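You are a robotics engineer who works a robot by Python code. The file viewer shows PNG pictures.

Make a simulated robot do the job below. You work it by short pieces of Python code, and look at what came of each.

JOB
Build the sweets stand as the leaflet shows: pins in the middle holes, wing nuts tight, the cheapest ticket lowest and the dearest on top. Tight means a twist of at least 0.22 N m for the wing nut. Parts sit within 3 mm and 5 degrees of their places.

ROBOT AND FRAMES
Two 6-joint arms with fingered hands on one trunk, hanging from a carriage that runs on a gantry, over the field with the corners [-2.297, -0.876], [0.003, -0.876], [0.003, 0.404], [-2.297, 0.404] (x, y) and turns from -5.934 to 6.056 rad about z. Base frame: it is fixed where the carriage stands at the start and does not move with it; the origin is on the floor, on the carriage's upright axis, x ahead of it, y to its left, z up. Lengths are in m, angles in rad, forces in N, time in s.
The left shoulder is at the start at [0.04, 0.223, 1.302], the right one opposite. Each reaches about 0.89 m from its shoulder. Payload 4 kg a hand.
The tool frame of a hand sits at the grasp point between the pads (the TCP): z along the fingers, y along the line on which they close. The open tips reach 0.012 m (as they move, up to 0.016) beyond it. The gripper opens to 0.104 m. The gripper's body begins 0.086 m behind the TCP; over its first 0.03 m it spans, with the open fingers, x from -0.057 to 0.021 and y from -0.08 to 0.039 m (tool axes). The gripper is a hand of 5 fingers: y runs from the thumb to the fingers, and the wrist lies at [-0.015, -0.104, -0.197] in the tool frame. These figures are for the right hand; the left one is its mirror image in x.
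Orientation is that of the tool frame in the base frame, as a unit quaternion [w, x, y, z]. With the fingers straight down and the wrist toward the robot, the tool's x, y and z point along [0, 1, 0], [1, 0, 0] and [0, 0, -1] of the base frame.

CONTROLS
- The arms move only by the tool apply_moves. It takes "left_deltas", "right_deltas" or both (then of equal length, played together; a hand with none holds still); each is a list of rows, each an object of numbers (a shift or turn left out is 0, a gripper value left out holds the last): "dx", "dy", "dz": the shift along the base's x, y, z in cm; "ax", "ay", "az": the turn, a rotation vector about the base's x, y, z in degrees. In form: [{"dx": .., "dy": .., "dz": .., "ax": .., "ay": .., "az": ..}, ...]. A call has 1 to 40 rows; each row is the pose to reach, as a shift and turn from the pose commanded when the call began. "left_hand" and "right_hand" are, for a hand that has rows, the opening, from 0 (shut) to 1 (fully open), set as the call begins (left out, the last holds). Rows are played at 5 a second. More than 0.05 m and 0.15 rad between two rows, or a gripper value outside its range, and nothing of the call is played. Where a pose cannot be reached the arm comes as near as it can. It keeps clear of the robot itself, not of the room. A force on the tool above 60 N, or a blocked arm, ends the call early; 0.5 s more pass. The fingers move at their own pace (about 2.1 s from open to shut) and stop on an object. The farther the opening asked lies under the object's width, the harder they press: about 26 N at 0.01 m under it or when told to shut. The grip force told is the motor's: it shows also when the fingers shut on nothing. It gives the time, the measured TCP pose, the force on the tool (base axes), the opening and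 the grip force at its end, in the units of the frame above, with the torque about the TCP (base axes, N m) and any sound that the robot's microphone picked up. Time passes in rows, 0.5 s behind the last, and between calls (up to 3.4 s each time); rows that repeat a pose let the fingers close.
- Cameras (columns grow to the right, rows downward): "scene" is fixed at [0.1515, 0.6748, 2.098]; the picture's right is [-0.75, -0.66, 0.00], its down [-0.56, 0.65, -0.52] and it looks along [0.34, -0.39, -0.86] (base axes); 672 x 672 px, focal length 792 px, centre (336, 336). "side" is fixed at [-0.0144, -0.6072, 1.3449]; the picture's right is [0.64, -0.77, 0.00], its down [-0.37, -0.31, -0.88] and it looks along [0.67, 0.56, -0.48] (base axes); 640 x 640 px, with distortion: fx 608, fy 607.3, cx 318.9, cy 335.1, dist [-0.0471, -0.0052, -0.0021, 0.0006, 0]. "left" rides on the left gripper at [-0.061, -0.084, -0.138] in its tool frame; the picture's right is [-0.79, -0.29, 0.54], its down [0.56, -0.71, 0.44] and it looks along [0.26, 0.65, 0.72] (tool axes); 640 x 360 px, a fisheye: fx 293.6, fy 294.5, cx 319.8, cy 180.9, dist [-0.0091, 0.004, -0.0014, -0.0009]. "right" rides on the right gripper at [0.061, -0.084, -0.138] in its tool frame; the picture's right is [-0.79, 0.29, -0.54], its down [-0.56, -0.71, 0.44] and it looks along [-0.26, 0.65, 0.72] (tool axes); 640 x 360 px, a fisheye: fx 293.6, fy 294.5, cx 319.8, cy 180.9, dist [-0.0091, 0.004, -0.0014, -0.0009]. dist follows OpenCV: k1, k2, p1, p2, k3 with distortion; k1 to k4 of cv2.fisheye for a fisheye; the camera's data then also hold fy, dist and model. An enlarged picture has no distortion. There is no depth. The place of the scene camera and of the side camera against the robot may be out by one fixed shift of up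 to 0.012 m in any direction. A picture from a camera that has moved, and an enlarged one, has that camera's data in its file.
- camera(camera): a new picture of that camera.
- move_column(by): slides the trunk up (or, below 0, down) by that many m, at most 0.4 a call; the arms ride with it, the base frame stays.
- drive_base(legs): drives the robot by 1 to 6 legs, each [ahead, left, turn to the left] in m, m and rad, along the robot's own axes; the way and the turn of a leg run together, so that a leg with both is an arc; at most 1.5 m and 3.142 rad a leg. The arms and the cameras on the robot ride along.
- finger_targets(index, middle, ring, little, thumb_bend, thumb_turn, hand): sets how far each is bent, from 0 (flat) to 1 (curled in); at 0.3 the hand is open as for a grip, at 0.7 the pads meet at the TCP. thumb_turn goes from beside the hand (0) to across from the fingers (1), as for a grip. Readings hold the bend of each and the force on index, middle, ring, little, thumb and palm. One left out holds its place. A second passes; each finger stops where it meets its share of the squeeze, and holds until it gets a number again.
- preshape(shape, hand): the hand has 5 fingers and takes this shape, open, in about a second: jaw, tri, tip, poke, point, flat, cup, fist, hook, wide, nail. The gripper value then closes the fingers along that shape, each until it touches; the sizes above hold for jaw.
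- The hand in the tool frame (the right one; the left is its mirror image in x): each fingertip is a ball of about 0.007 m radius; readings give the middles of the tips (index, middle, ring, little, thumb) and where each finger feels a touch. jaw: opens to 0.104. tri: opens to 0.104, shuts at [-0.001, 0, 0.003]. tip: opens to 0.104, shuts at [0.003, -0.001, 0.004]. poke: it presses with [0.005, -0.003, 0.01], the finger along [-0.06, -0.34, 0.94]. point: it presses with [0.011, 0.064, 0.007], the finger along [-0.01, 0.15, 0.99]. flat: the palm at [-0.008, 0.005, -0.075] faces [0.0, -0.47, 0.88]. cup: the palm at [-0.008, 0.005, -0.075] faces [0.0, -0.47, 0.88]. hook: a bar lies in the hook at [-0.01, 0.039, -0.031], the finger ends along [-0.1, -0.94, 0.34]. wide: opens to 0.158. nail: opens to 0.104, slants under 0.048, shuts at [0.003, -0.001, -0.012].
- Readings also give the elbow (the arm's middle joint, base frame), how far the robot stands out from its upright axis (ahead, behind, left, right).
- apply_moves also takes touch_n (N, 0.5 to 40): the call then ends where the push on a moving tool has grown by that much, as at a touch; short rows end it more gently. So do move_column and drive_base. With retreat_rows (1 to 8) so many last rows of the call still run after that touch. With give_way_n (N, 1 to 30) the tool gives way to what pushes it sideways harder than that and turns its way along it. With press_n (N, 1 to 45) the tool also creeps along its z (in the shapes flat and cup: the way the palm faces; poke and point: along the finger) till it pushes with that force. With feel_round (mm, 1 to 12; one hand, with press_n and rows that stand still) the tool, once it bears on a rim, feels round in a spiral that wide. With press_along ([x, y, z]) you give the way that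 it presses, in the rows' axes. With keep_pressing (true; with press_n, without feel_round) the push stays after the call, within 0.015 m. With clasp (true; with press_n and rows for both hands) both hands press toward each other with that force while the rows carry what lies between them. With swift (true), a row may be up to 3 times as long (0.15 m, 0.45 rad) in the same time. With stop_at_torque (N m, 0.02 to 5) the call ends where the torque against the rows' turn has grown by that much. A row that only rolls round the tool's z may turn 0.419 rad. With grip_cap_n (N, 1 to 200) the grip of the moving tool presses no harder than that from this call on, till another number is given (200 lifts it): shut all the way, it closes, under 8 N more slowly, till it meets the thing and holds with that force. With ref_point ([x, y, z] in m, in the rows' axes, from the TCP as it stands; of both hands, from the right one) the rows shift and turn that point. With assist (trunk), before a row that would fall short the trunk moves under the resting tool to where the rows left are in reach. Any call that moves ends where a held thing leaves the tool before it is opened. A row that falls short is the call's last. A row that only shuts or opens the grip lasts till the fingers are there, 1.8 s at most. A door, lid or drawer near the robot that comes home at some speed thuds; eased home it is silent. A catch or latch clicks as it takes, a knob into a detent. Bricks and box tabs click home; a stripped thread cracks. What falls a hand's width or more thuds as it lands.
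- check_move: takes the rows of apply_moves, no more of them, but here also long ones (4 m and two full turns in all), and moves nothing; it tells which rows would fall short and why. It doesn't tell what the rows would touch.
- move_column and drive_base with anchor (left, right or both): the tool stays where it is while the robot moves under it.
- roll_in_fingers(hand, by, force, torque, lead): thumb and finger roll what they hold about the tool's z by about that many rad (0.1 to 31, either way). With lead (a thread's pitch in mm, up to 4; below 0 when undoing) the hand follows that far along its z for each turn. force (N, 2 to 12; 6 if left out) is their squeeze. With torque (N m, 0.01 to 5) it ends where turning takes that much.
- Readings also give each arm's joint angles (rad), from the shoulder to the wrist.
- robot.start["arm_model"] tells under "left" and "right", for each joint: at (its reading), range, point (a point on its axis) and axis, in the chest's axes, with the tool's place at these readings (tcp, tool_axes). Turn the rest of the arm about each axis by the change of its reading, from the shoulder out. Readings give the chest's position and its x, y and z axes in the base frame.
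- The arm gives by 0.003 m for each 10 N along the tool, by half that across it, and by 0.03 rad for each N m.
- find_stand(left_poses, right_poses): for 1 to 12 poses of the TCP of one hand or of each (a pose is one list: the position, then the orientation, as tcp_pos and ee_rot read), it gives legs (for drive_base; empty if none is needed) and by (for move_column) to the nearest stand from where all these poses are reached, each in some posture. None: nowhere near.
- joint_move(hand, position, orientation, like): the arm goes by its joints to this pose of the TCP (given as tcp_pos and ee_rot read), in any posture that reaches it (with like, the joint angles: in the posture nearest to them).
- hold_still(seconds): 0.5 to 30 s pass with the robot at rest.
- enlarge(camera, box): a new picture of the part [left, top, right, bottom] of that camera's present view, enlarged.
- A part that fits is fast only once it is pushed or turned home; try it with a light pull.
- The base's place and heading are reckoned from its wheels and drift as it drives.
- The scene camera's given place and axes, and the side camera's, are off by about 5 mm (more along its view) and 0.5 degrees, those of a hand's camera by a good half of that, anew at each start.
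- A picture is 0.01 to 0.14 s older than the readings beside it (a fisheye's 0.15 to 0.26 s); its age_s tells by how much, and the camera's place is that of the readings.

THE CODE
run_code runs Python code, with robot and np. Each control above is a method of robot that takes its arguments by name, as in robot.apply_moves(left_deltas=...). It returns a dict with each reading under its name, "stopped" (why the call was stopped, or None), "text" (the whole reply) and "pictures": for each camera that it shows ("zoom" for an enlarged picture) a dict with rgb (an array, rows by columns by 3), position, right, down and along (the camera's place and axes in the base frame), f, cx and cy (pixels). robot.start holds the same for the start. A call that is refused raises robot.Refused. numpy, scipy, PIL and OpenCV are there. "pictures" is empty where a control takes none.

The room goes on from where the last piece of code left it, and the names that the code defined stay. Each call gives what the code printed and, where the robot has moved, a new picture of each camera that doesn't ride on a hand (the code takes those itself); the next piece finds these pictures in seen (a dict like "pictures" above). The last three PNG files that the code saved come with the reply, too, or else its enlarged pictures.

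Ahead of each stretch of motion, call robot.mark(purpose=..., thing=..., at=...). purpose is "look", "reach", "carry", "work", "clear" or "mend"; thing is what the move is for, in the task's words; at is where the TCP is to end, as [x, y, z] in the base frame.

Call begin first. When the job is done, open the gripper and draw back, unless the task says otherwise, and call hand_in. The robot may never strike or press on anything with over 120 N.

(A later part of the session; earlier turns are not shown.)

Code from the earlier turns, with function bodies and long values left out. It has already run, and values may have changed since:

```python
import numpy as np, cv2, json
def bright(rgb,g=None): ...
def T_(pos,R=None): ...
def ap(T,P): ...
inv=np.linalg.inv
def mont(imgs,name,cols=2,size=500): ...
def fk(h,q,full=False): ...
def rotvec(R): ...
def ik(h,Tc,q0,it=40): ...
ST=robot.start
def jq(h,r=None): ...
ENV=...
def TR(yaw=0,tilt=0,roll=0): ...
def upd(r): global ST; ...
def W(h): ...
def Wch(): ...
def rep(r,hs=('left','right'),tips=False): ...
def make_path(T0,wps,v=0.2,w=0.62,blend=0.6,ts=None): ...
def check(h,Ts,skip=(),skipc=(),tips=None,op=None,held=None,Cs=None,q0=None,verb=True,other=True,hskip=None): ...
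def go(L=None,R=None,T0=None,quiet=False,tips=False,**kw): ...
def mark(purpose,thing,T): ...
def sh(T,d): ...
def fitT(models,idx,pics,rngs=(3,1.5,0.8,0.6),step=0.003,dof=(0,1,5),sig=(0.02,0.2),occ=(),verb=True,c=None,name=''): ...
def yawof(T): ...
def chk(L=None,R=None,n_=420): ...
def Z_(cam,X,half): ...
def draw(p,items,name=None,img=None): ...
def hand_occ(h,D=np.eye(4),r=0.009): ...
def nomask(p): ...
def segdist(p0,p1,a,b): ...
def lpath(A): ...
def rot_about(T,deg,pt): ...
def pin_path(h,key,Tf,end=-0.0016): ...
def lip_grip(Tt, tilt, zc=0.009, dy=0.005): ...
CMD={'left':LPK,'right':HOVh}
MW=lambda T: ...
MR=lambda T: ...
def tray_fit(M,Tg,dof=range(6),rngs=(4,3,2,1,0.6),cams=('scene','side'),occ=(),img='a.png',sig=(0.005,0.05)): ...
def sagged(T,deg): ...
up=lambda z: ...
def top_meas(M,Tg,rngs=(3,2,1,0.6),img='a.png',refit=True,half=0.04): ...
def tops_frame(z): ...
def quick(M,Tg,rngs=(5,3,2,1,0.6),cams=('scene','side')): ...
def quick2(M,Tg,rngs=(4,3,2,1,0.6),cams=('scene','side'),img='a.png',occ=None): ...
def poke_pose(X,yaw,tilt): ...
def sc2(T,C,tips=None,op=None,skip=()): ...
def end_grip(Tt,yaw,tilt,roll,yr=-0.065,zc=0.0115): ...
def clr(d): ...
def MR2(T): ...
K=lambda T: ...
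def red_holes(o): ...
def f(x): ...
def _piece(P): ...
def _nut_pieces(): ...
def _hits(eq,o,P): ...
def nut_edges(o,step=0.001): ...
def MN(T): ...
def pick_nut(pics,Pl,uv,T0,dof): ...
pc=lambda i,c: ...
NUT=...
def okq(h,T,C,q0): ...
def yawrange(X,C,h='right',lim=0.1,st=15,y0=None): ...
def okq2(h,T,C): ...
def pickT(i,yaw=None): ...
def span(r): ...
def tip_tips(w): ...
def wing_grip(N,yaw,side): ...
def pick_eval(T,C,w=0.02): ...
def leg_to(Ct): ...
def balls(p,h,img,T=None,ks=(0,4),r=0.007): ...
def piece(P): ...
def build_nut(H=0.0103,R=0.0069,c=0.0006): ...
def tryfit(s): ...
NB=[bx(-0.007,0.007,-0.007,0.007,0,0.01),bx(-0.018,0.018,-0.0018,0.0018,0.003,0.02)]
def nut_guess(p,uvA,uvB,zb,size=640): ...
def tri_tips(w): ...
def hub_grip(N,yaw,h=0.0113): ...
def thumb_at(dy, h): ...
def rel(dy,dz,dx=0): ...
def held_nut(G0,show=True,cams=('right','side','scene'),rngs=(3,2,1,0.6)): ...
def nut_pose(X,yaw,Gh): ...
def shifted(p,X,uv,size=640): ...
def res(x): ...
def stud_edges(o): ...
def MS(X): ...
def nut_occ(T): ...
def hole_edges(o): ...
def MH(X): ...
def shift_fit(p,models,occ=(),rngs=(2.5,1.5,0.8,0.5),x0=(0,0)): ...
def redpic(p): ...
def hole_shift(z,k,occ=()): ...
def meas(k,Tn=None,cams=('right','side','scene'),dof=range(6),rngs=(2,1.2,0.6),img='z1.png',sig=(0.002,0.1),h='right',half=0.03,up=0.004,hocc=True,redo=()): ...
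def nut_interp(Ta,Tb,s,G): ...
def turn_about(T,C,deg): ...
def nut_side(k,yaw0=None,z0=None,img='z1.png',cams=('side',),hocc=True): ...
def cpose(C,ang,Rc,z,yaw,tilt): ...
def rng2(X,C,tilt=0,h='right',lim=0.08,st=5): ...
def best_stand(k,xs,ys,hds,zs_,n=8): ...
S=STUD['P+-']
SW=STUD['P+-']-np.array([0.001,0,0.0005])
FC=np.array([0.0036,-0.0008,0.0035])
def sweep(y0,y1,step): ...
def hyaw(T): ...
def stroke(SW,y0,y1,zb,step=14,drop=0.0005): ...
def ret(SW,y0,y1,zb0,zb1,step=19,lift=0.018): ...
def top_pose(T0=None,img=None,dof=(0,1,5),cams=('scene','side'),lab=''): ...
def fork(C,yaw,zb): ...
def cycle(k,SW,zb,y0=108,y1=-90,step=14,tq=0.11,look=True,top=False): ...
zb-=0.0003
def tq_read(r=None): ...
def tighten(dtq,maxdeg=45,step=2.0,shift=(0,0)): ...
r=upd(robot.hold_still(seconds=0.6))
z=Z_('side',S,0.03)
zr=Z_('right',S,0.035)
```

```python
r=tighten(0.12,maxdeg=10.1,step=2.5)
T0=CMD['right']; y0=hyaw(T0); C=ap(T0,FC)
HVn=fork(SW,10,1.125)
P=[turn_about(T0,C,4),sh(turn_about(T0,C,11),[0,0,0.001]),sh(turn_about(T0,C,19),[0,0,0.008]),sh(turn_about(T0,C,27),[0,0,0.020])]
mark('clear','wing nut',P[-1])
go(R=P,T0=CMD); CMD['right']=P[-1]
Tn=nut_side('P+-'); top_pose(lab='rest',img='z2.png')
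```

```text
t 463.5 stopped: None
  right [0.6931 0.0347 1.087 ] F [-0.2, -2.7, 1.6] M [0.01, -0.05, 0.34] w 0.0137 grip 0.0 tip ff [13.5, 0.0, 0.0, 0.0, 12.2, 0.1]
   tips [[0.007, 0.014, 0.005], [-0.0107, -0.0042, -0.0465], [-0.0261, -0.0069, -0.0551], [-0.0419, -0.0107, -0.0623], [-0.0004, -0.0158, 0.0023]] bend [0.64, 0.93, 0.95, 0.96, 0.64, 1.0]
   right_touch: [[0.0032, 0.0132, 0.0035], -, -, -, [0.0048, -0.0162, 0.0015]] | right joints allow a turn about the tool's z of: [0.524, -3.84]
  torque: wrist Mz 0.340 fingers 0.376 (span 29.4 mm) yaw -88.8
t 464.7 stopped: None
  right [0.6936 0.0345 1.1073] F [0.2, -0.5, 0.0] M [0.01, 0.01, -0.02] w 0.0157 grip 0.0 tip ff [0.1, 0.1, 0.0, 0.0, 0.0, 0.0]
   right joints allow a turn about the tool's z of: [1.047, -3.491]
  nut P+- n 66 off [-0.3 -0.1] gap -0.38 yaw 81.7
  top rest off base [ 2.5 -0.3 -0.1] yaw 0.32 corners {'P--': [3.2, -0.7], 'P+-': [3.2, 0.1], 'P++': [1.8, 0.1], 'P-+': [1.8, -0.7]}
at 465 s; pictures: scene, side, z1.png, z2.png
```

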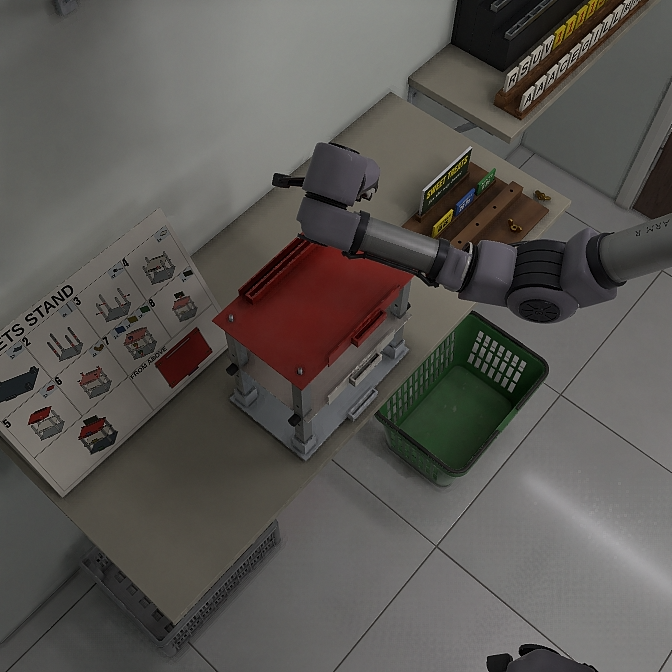

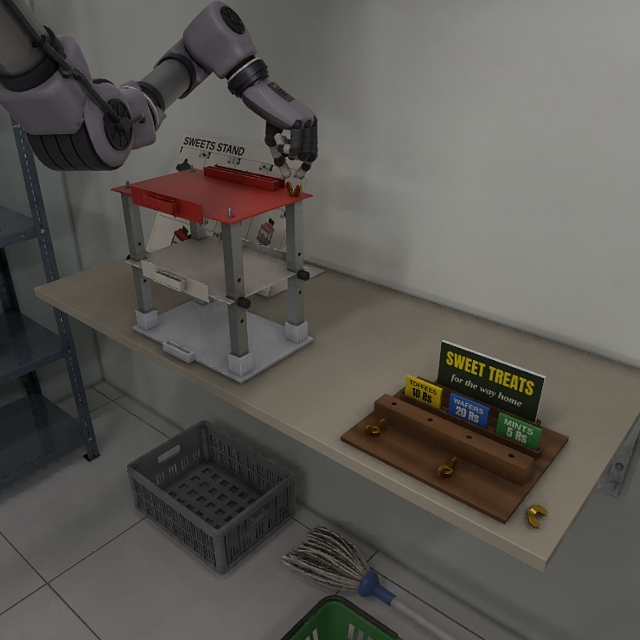

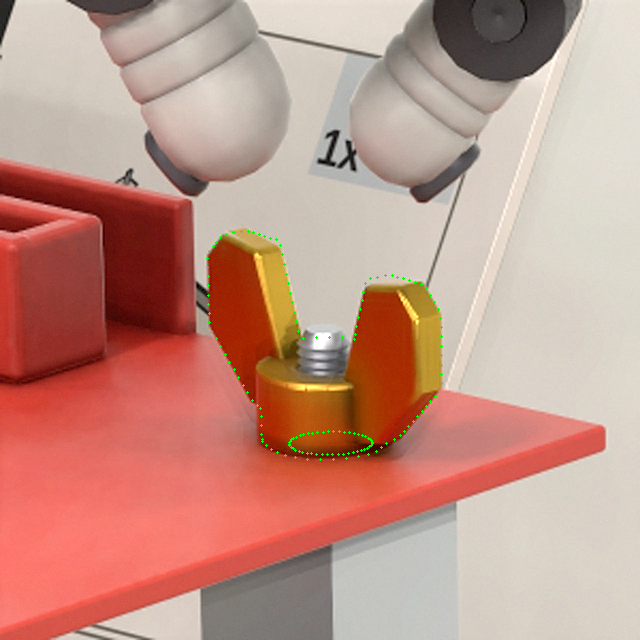

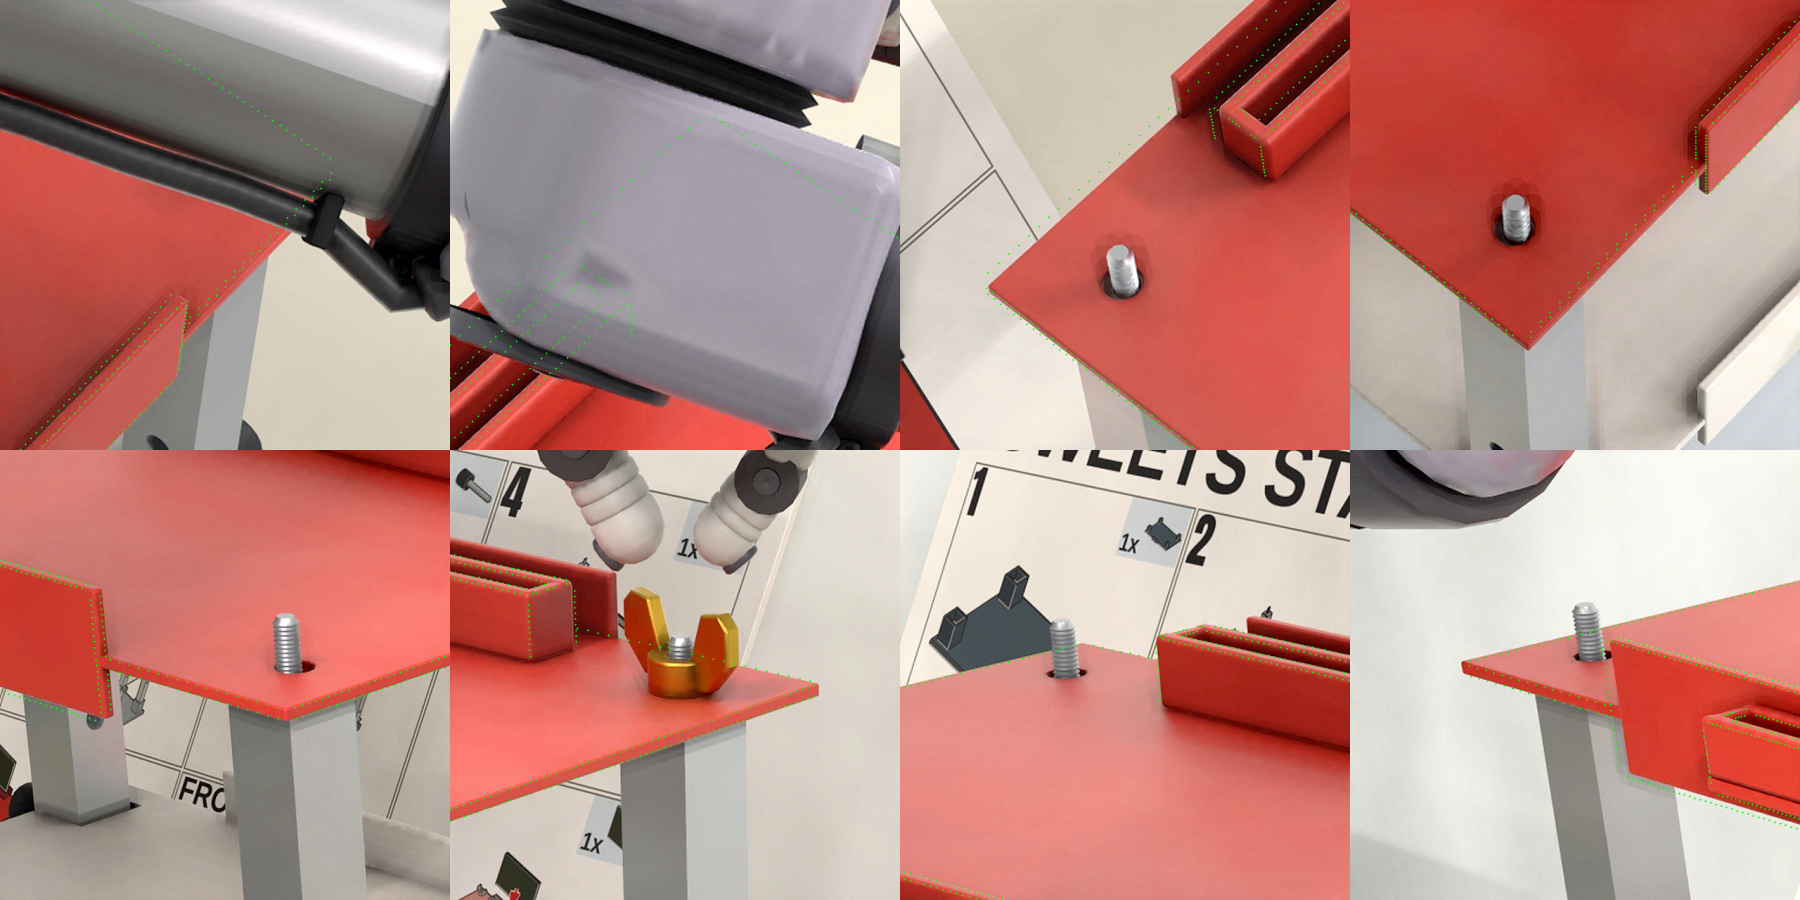

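```python
NPC=build_nut(0.0091,0.007)
ENV['nutP+-']=(NB,Tn); 
WC=np.array([-0.010,0.0,0.003])
def wgrip(N,yaw,h=0.014,roll=3): R=TR(yaw,0,roll); return T_(N[:3,3]+[0,0,h]-R@WC,R)
def w_tips(w): return [[0.0062+0.04*w,0.007+w/2,0.004],[-0.010,-0.005,-0.047],[-0.0265-0.04*w,0.008+w/2,0.0],[-0.042,-0.01,-0.062],[0.0,-0.007-w/2,0.003]]
G=wgrip(NUT[1],73); HV=sh(G,[0,0,0.032])
dz=1.35-Wch()[2,3]; Cn=sh(Wch(),[0,0,dz]); HVu=sh(HV,[0,0,-dz]); T0=CMD['right']
P=make_path(T0,[(T_([0.692,0.0,1.135],TR(-40)),0.1),T_([0.66,-0.10,1.11],TR(15)),HVu],v=0.2,w=0.72)
q=check('right',P,tips=tip_tips(0.016)); chk(R=P)
for s_ in(0.5,1.0): check('right',[sh(HVu,[0,0,dz*s_])],Cs=sh(Wch(),[0,0,dz*s_]),q0=q,tips=w_tips(0.02))
check('right',[G],Cs=Cn,q0=q,tips=w_tips(0.018),skip=('nut1',)); check('right',[G],Cs=Cn,q0=q,tips=w_tips(0.018),skip=('nut1',),skipc=('t0','t4','t2'))
print(W('left')[:3,3])
```

```text
right 20 rows; margin 0.27 maxdq 0.56 clear (0.0117, 'nutP+-', 't0', 0) self (0.336, 'upper', 'upper', 0) held (9,) q [-0.45  1.26  1.43  2.07 -0.84 -1.35]
  check_move: every row is in reach
  right 1 rows; margin 0.70 maxdq 0.00 clear (0.0875, 'rack', 't2', 0) self (0.336, 'upper', 'upper', 0) held (9,) q [-0.45  1.26  1.43  2.07 -0.84 -1.35]
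  right 1 rows; margin 0.70 maxdq 0.00 clear (0.0149, 'rack', 't2', 0) self (0.336, 'upper', 'upper', 0) held (9,) q [-0.45  1.26  1.43  2.07 -0.84 -1.35]
  right 1 rows; margin 0.82 maxdq 0.17 clear (-0.0023, 'rack', 'f2', 0) self (0.336, 'upper', 'upper', 0) held (9,) q [-0.33  1.11  1.34  1.91 -0.94 -1.36]
  right 1 rows; margin 0.82 maxdq 0.17 clear (-0.0023, 'rack', 'f2', 0) self (0.336, 'upper', 'upper', 0) held (9,) q [-0.33  1.11  1.34  1.91 -0.94 -1.36]
[0.1985 0.5714 1.0762]
at 465 s; pictures: scene, side
```

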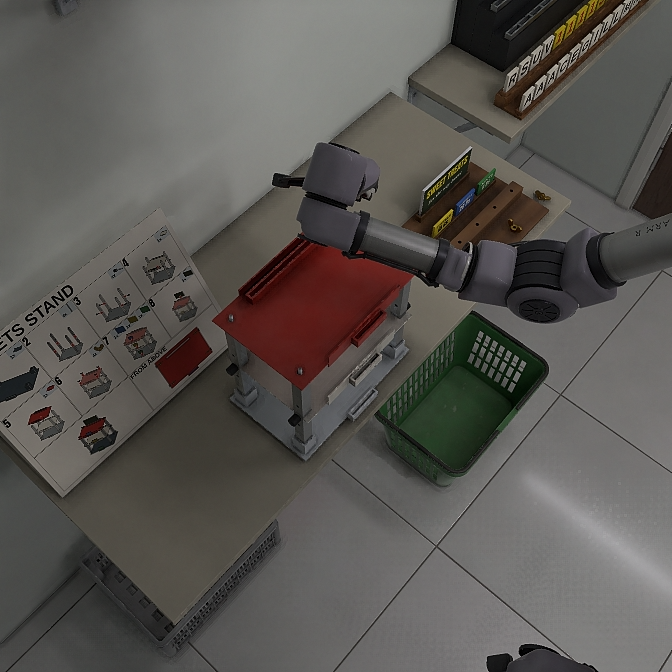

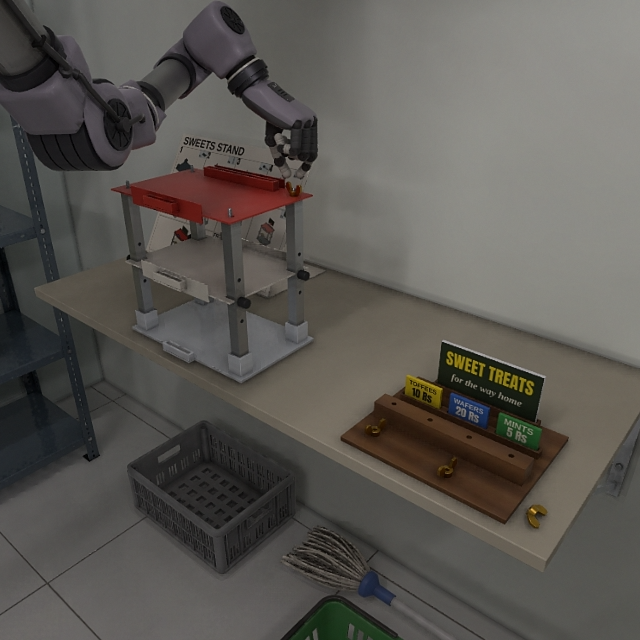

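```python
G=wgrip(NUT[2],82); HV=sh(G,[0,0,0.032])
for cz in(1.28,1.31,1.34,1.37):
    dz=cz-Wch()[2,3]; Cn=sh(Wch(),[0,0,dz]); print(cz,[np.round(okq2('right',T,Cn)[0],2) for T in(G,HV)],okq2('right',G,Cn)[1])
dz=1.33-Wch()[2,3]; Cn=sh(Wch(),[0,0,dz]); HVu=sh(HV,[0,0,-dz]); T0=CMD['right']
P=make_path(T0,[(T_([0.692,0.0,1.135],TR(-40)),0.1),T_([0.68,-0.16,1.11],TR(15)),HVu],v=0.2,w=0.72)
q=check('right',P,tips=tip_tips(0.016)); chk(R=P)
check('right',[HV,G],Cs=Cn,q0=q,tips=w_tips(0.018),skip=('nut2',))
```

```text
1.28 [np.float64(0.6), np.float64(0.29)] [-0.3715  1.3174  0.9906  2.261  -1.2503 -1.8038]
1.31 [np.float64(0.54), np.float64(0.59)] [-0.1992  1.1897  0.8891  2.0634 -1.324  -1.8114]
1.34 [np.float64(0.37), np.float64(0.55)] [-0.0128  1.0766  0.7192  1.8789 -1.3991 -1.879 ]
1.37 [np.int64(-1), np.float64(0.38)] None
  IK fails at row 12 of 21 [ 0.6493 -0.2033  1.0905] [-0.6247  1.4755  1.7305  1.2387 -0.3456  0.2587]
  check_move: right hand would fall short: row 13, 14, 15, 16, 17, 18, 19, 20, 21 (row 13: the arm can't take that pose from this posture; short by 0.022 m and 0.105 rad; another posture of the arm reaches the last pose; with assist the robot looks for a place from which the rows are in reach)
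  right 2 rows; margin 0.44 maxdq 3.23 clear (0.0066, 'rack', 't0', 1) self (0.336, 'upper', 'upper', 0) held (9,) q [-0.08  1.11  0.79  1.94 -1.37 -1.85]
at 465 s; pictures: scene, side
```

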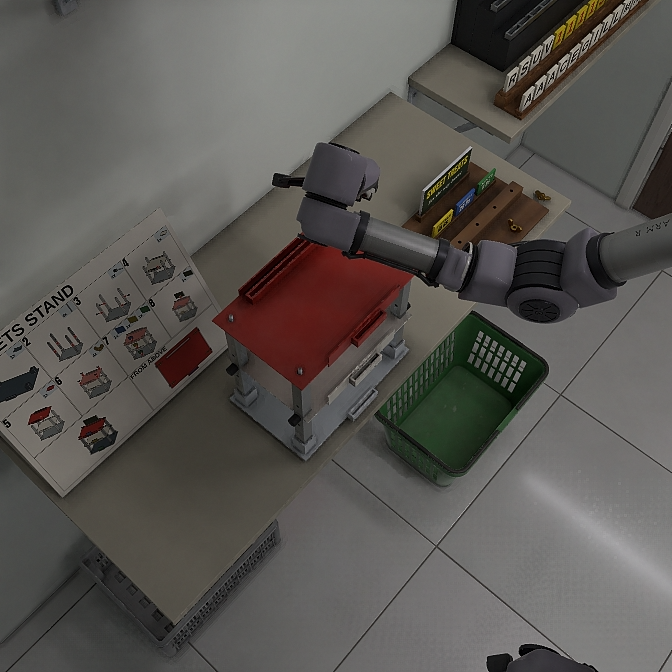

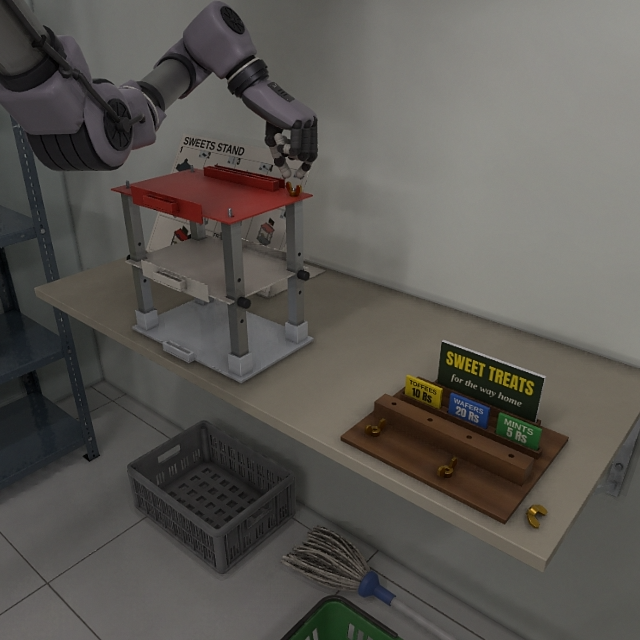

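```python
def jpath(h,T0,wps,C=None,q0=None,v=0.22,w=0.7,blend=0.6,qv=1.0):
    """rows along a joint-space line through the waypoints (pose or (pose, seed))"""
    C=Wch() if C is None else C; q,ok=ik(h,inv(C)@T0,jq(h) if q0 is None else q0,60); Q=[q]
    for wp in wps:
        T,seed=wp if isinstance(wp,tuple) else (wp,Q[-1]); q,ok=ik(h,inv(C)@T,seed,80); assert ok,T[:3,3]; Q.append(q)
    F=lambda q:C@fk(h,q); qs=[Q[0]]; ts=[0]
    for a_,b_ in zip(Q,Q[1:]):
        for s_ in np.linspace(0,1,31)[1:]:
            q=a_+(b_-a_)*s_; A_,B_=F(qs[-1]),F(q); ts.append(ts[-1]+max(np.linalg.norm(A_[:3,3]-B_[:3,3])/v,np.linalg.norm(rotvec(A_[:3,:3].T@B_[:3,:3]))/w,np.abs(q-qs[-1]).max()/qv)); qs.append(q)
    qs=np.array(qs); n=int(np.ceil((ts[-1]+blend)/0.2)); out=[]
    for k in range(1,n+1):
        t=k/n*(ts[-1]+blend); out.append(F(np.mean([[np.interp(t-blend*s_,ts,qs[:,j]) for j in range(6)] for s_ in np.linspace(0,1,9)],0)))
    out[-1]=wps[-1][0] if isinstance(wps[-1],tuple) else wps[-1]; return out
dz=1.32-Wch()[2,3]; Cn=sh(Wch(),[0,0,dz]); HVu=sh(HV,[0,0,-dz]); qh=okq2('right',HV,Cn)[1]
P=jpath('right',T0,[T_([0.692,0.015,1.135],TR(-48)),(HVu,qh)])
q=check('right',P,tips=tip_tips(0.016)); chk(R=P)
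for T in P: print(np.round(T[:3,3],3),round(hyaw(T)),np.round(T[:3,2],2))
check('right',[HV,G],Cs=Cn,q0=q,tips=w_tips(0.018),skip=('nut2',))
```

```text
right 25 rows; margin 0.26 maxdq 0.19 clear (0.0125, 'nutP+-', 't4', 0) self (0.336, 'upper', 'upper', 0) held (9,) q [-0.32  1.28  0.97  2.2  -1.27 -1.8 ]
  check_move: every row is in reach
[0.694 0.031 1.111] -60 [ 0.  0. -1.]
[0.694 0.025 1.117] -57 [-0.    0.01 -1.  ]
[0.691 0.017 1.118] -51 [-0.03  0.   -1.  ]
[0.687 0.005 1.111] -44 [-0.08 -0.01 -1.  ]
[ 0.68  -0.008  1.093] -37 [-0.16 -0.03 -0.99]
[ 0.671 -0.022  1.07 ] -31 [-0.24 -0.05 -0.97]
[ 0.66  -0.038  1.048] -24 [-0.32 -0.07 -0.94]
[ 0.648 -0.056  1.027] -17 [-0.39 -0.1  -0.91]
[ 0.635 -0.074  1.008] -9 [-0.45 -0.13 -0.88]
[ 0.621 -0.094  0.991] -2 [-0.51 -0.15 -0.85]
[ 0.606 -0.115  0.976] 5 [-0.55 -0.18 -0.81]
[ 0.59  -0.137  0.963] 12 [-0.58 -0.21 -0.78]
[ 0.574 -0.16   0.953] 19 [-0.61 -0.23 -0.76]
[ 0.558 -0.183  0.945] 25 [-0.62 -0.24 -0.75]
[ 0.543 -0.207  0.94 ] 31 [-0.62 -0.25 -0.74]
[ 0.528 -0.23   0.938] 38 [-0.61 -0.25 -0.75]
[ 0.516 -0.253  0.94 ] 44 [-0.59 -0.24 -0.77]
[ 0.507 -0.275  0.945] 51 [-0.55 -0.22 -0.81]
[ 0.502 -0.295  0.954] 58 [-0.49 -0.18 -0.85]
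[ 0.503 -0.312  0.967] 65 [-0.42 -0.14 -0.9 ]
[ 0.508 -0.327  0.983] 71 [-0.33 -0.09 -0.94]
[ 0.519 -0.339  1.001] 76 [-0.23 -0.05 -0.97]
[ 0.531 -0.347  1.018] 80 [-0.14 -0.02 -0.99]
[ 0.54  -0.351  1.029] 81 [-0.08  0.   -1.  ]
[ 0.544 -0.352  1.033] 82 [-0.05  0.01 -1.  ]
  right 2 rows; margin 0.49 maxdq 0.20 clear (0.0066, 'rack', 't0', 1) self (0.336, 'upper', 'upper', 0) held (9,) q [-0.14  1.15  0.84  2.   -1.35 -1.83]
at 465 s; pictures: scene, side
```

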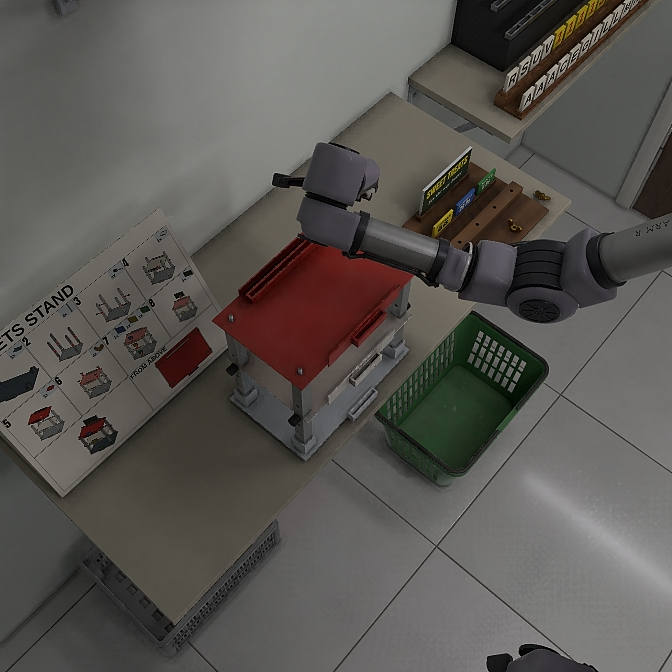

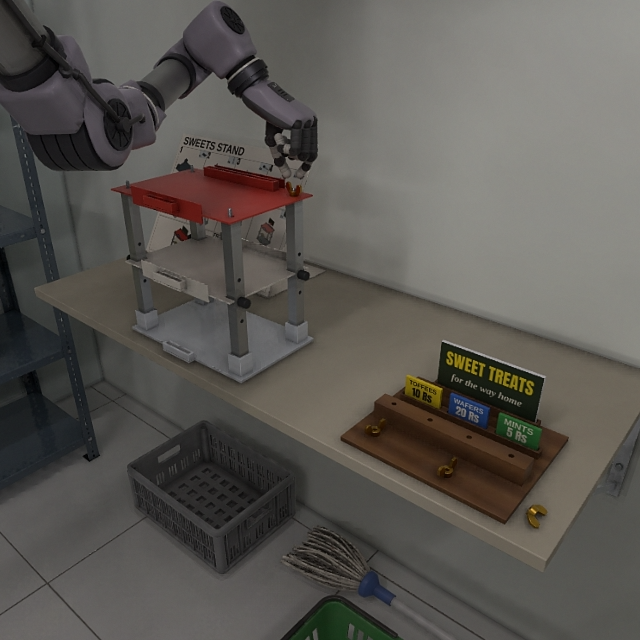

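```python
P=jpath('right',T0,[T_([0.693,0.02,1.135],TR(-45)),T_([0.70,-0.04,1.125],TR(-5)),T_([0.68,-0.12,1.10],TR(33)),T_([0.63,-0.23,1.065],TR(62)),(HVu,qh)],w=0.72)
q=check('right',P,tips=tip_tips(0.016)); ok=chk(R=P)
print([ (np.round(T[:3,3],2).tolist(),round(hyaw(T))) for T in P[::3]])
if q is not None and ok:
    mark('reach','wing nut',G)
    go(R=P,T0=CMD); 
    r=upd(robot.move_column(by=round(float(dz),4))); rep(r,['right'])
    r=upd(robot.finger_targets(hand='right',index=0.62,ring=0.62,thumb_bend=0.62)); rep(r,['right'],True)
```

```text
right 25 rows; margin 0.26 maxdq 0.19 clear (0.0119, 'nutP+-', 't4', 0) self (0.336, 'upper', 'upper', 0) held (9,) q [-0.32  1.28  0.97  2.2  -1.27 -1.8 ]
  check_move: every row is in reach
[([0.69, 0.03, 1.11], -60), ([0.7, 0.01, 1.13], -43), ([0.7, -0.03, 1.12], -19), ([0.7, -0.06, 1.11], 5), ([0.68, -0.11, 1.09], 29), ([0.65, -0.17, 1.07], 47), ([0.63, -0.23, 1.06], 61), ([0.58, -0.32, 1.04], 74), ([0.54, -0.35, 1.03], 82)]
t 470.1 stopped: None
  right [ 0.5435 -0.3531  1.0337] F [0.2, 0.1, 0.2] M [0.04, 0.01, -0.04] w 0.0139 grip 0.0 tip ff [0.0, 0.1, 0.0, 0.0, 0.0, 0.0]
   right joints allow a turn about the tool's z of: [0.349, -0.698]
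t 472.9 stopped: None
  right [ 0.5431 -0.3507  0.8525] F [0.7, -0.4, 0.1] M [0.03, 0.02, 0.0] w 0.0139 grip 0.0 tip ff [0.1, 0.0, 0.0, 0.0, 0.0, 0.0]
t 474.2 stopped: None
  right [ 0.5433 -0.351   0.8527] F [1.3, -0.6, -0.3] M [-0.01, -0.01, -0.04] w 0.0213 grip 0.1 fingers ff [0.0, 0.0, 0.0, 0.0, 0.0, 0.1]
   tips [[0.0073, 0.0175, 0.0042], [-0.0107, -0.0042, -0.0465], [-0.0259, -0.0062, -0.0463], [-0.0419, -0.0107, -0.0623], [-0.0001, -0.018, 0.0032]] bend [0.62, 0.93, 0.9, 0.96, 0.63, 1.0]
at 474 s; pictures: scene, side
```

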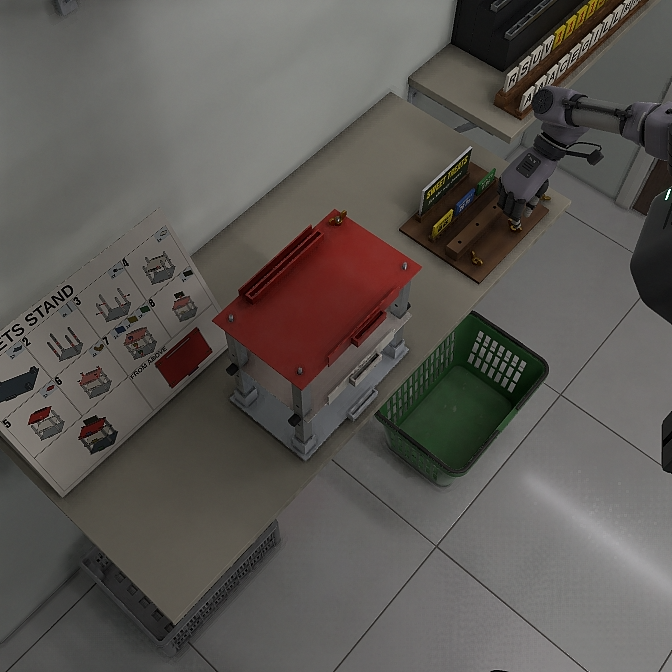

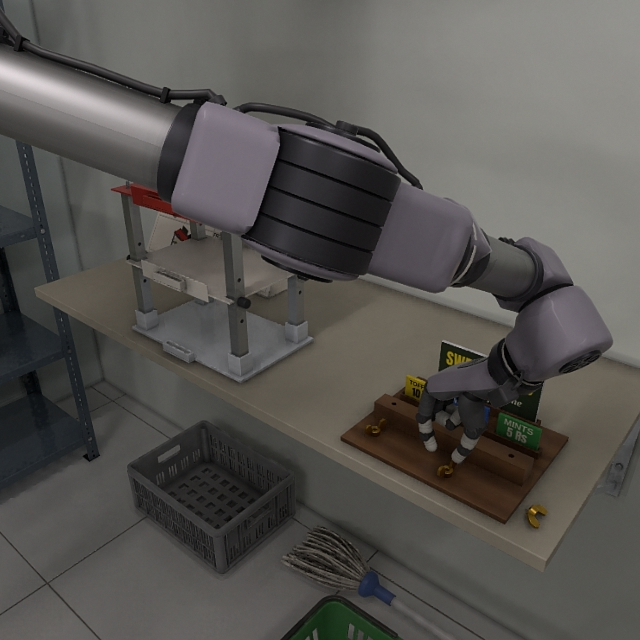

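```python
r=upd(robot.hold_still(seconds=0.5)); rep(r,['right'],True)
Xc=NUT[2][:3,3]+[0,0,0.012]
zz=[nomask(Z_(c,Xc+[0,0,0.01],0.045)) for c in('right','side','scene')]
Nw=fitT([MN(NUT[2])],[0],[zz[0]],rngs=(4,3,2,1,0.6),step=0.001,dof=(0,1,5),sig=(0.003,0.1),occ=hand_occ('right')); print(Nw[:3,3],yawof(Nw))
mont([balls(z,'right',draw(z,[MN(Nw if i==0 else NUT[2])]),ks=(0,2,4)) for i,z in enumerate(zz)],'z1.png',3,640)
```

```text
t 474.7 stopped: None
  right [ 0.5433 -0.3509  0.8526] F [-0.4, 0.7, -0.2] M [-0.03, 0.02, -0.01] w 0.0213 grip 0.1 fingers ff [0.0, 0.0, 0.0, 0.1, 0.1, 0.1]
   tips [[0.0073, 0.0175, 0.0042], [-0.0107, -0.0042, -0.0465], [-0.026, -0.0044, -0.0426], [-0.0419, -0.0107, -0.0623], [-0.0001, -0.018, 0.0032]] bend [0.62, 0.93, 0.87, 0.96, 0.63, 1.0]
  fit  d mm [-1.01 -0.78  0.  ] deg [ 0.    0.   -0.44] n [20] med 0.02 in 0.96
[ 0.5523 -0.3545  0.8055] -10.037717889878934
at 475 s; pictures: scene, side, z1.png
```

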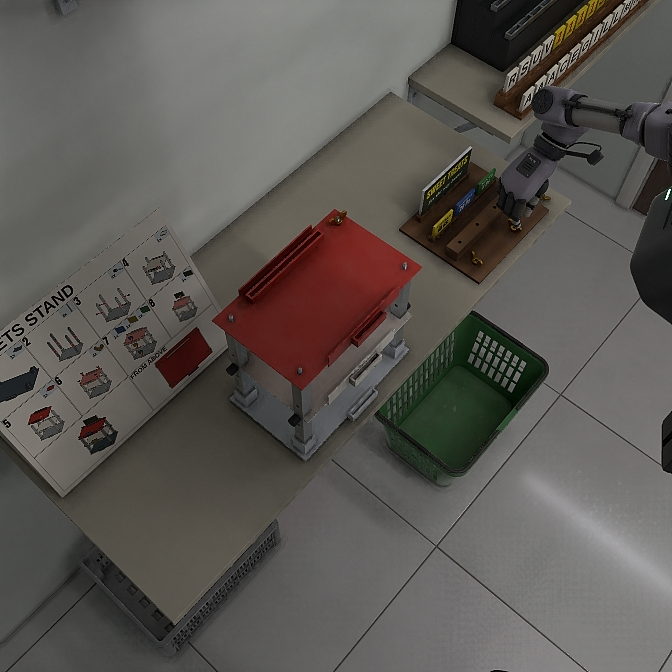

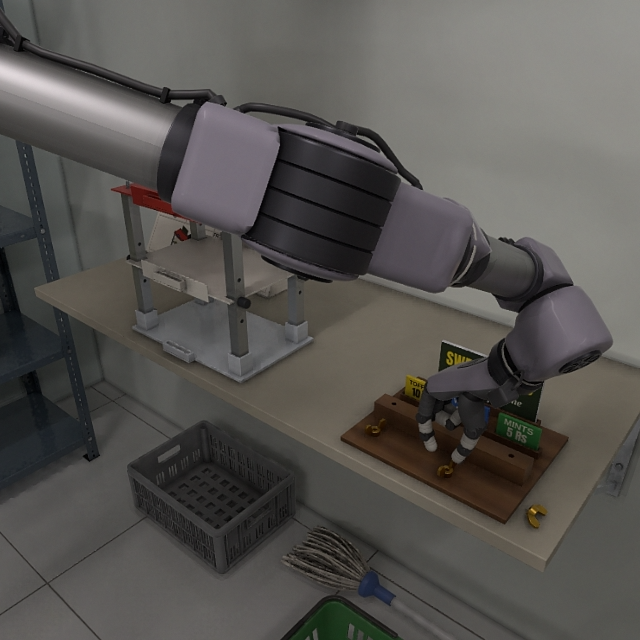

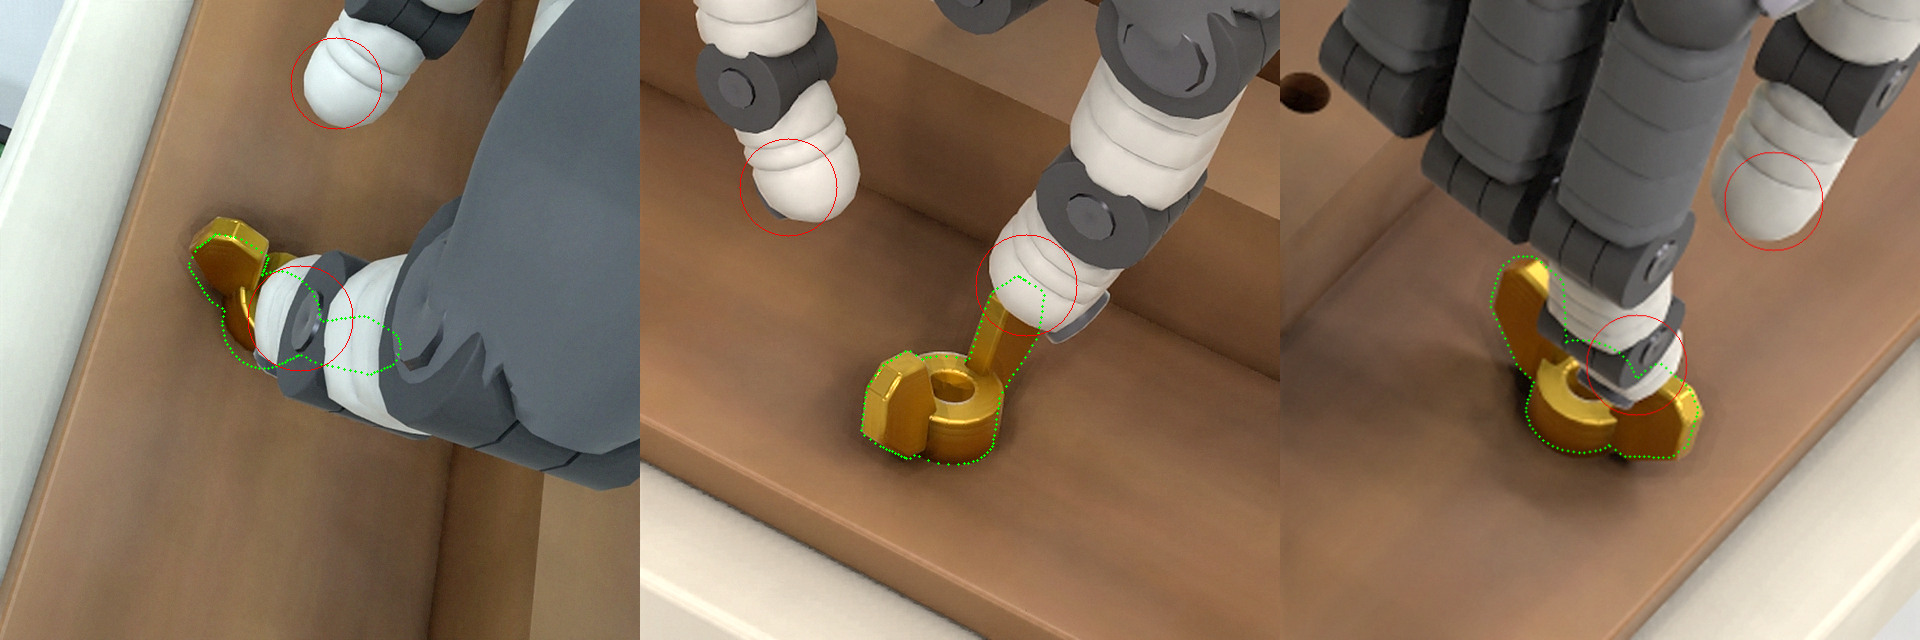

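```python
Nw=fitT([MN(sh(NUT[2],[-0.0024,0.0011,-0.0009]))],[0],[zz[0]],rngs=(1.5,1,0.6),step=0.0007,dof=(0,1,5),sig=(0.001,0.03),occ=hand_occ('right',r=0.007)); print(Nw[:3,3],yawof(Nw))
G=wgrip(Nw,81); T0=W('right'); H2=sh(G,[0,0,0.022])
P=make_path(T0,[H2],v=0.02,blend=0.3)
r=go(R=P,T0={'right':T0},grip_cap_n=12,tips=True); CMD['right']=P[-1]
```

```text
fit  d mm [0.88 0.74 0.  ] deg [ 0.    0.   -2.31] n [38] med 0.06 in 1.00
[ 0.5518 -0.3519  0.8046] -11.909592455025939
t 476.0 stopped: None
  right [ 0.5418 -0.3514  0.8448] F [-0.1, -0.6, 0.1] M [0.01, -0.01, 0.0] w 0.0213 grip 0.1 fingers ff [0.0, 0.1, 0.1, 0.0, 0.0, 0.1]
   tips [[0.0073, 0.0175, 0.0042], [-0.0107, -0.0042, -0.0465], [-0.0261, 0.001, -0.0267], [-0.0419, -0.0107, -0.0623], [-0.0001, -0.018, 0.0032]] bend [0.62, 0.93, 0.8, 0.96, 0.63, 1.0]
   right joints allow a turn about the tool's z of: [0.349, -0.524]
at 476 s; pictures: scene, side
```

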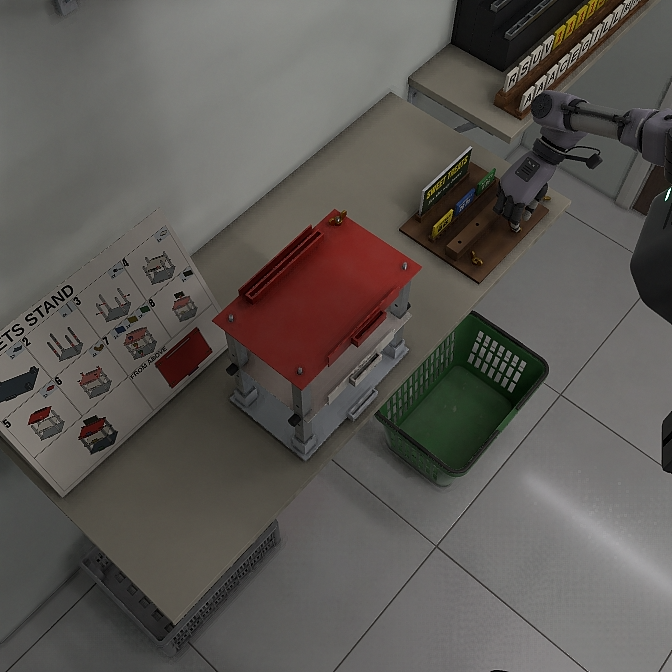

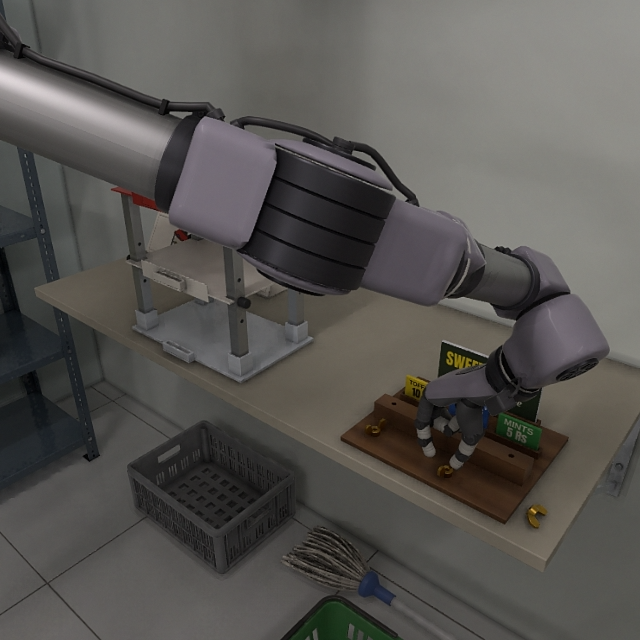

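```python
r=upd(robot.finger_targets(hand='right',ring=0.62)); rep(r,['right'],True)
if ST['right_bend'][2]>0.64:
    r=upd(robot.hold_still(seconds=1.0)); rep(r,['right'],True)
```

```text
t 478.0 stopped: None
  right [ 0.542  -0.3506  0.8456] F [-0.2, -0.9, -0.3] M [-0.03, 0.0, -0.01] w 0.0213 grip 0.0 fingers ff [0.0, 0.0, 0.0, 0.1, 0.1, 0.0]
   tips [[0.0073, 0.0175, 0.0042], [-0.0107, -0.0042, -0.0465], [-0.0268, 0.0058, -0.0136], [-0.0419, -0.0107, -0.0623], [-0.0001, -0.018, 0.0032]] bend [0.62, 0.93, 0.74, 0.96, 0.63, 1.0]
t 479.0 stopped: None
  right [ 0.542  -0.3506  0.8455] F [-0.4, -0.3, 0.4] M [-0.03, 0.0, 0.01] w 0.0213 grip 0.0 fingers ff [0.0, 0.0, 0.0, 0.0, 0.0, 0.0]
   tips [[0.0073, 0.0175, 0.0042], [-0.0107, -0.0042, -0.0465], [-0.0269, 0.0094, -0.0077], [-0.0419, -0.0107, -0.0623], [-0.0001, -0.018, 0.0032]] bend [0.62, 0.93, 0.71, 0.96, 0.63, 1.0]
at 479 s; pictures: scene, side
```

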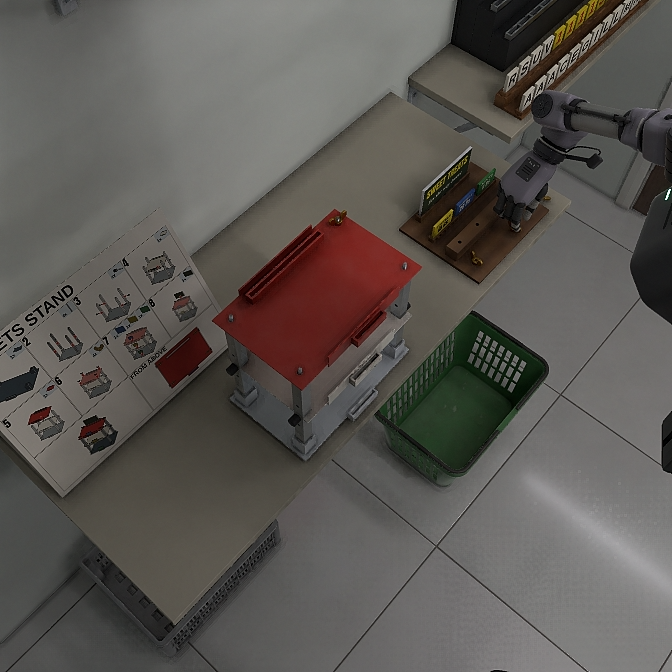

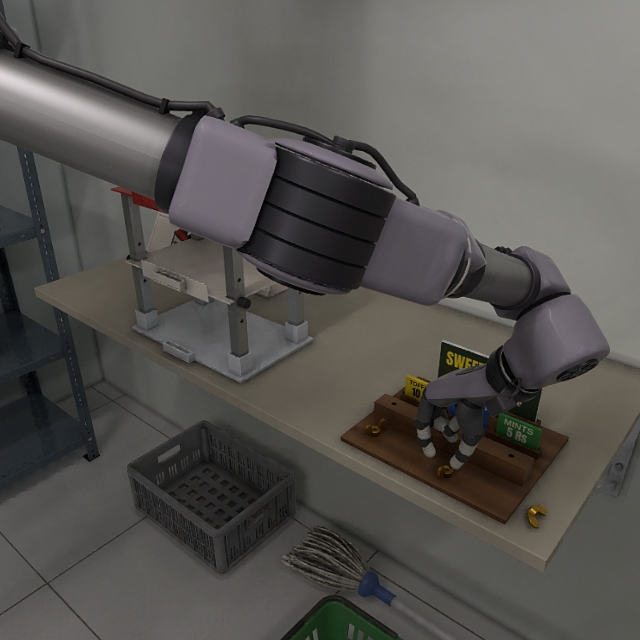

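```python
P=make_path(CMD['right'],[sh(G,[0,0,-0.0008])],v=0.02,blend=0.4)
mark('reach','wing nut',G)
r=go(R=P,T0=CMD,touch_n=2.0,tips=True); CMD['right']=P[-1]
zz=[nomask(Z_(c,Xc,0.035)) for c in('right','side','scene')]
Nw=fitT([MN(Nw)],[0],[zz[0]],rngs=(2,1.5,1,0.6),step=0.0007,dof=(0,1,5),sig=(0.001,0.03),occ=hand_occ('right',r=0.007)); print(inv(W('right'))@Nw)
mont([balls(z,'right',draw(z,[MN(Nw if i==0 else NUT[2])]),ks=(0,2,4)) for i,z in enumerate(zz)],'z1.png',3,640)
```

```text
t 480.9 stopped: None
  right [ 0.5411 -0.3519  0.8245] F [-0.5, -0.1, 0.7] M [0.04, -0.02, -0.01] w 0.0213 grip 0.0 fingers ff [0.0, 0.0, 0.1, 0.1, 0.0, 0.1]
   tips [[0.0073, 0.0175, 0.0042], [-0.0107, -0.0042, -0.0465], [-0.0271, 0.0172, 0.0005], [-0.0419, -0.0107, -0.0623], [-0.0001, -0.018, 0.0032]] bend [0.62, 0.93, 0.62, 0.96, 0.63, 1.0]
   right joints allow a turn about the tool's z of: [0.524, -0.349]
  fit  d mm [0.66 1.57 0.  ] deg [0.   0.   4.25] n [54] med 0.12 in 0.93
[[-0.9986  0.0162  0.0496 -0.0119]
 [ 0.0162  0.9999 -0.0003  0.0032]
 [-0.0496  0.0005 -0.9988  0.0193]
 [ 0.      0.      0.      1.    ]]
at 481 s; pictures: scene, side, z1.png
```

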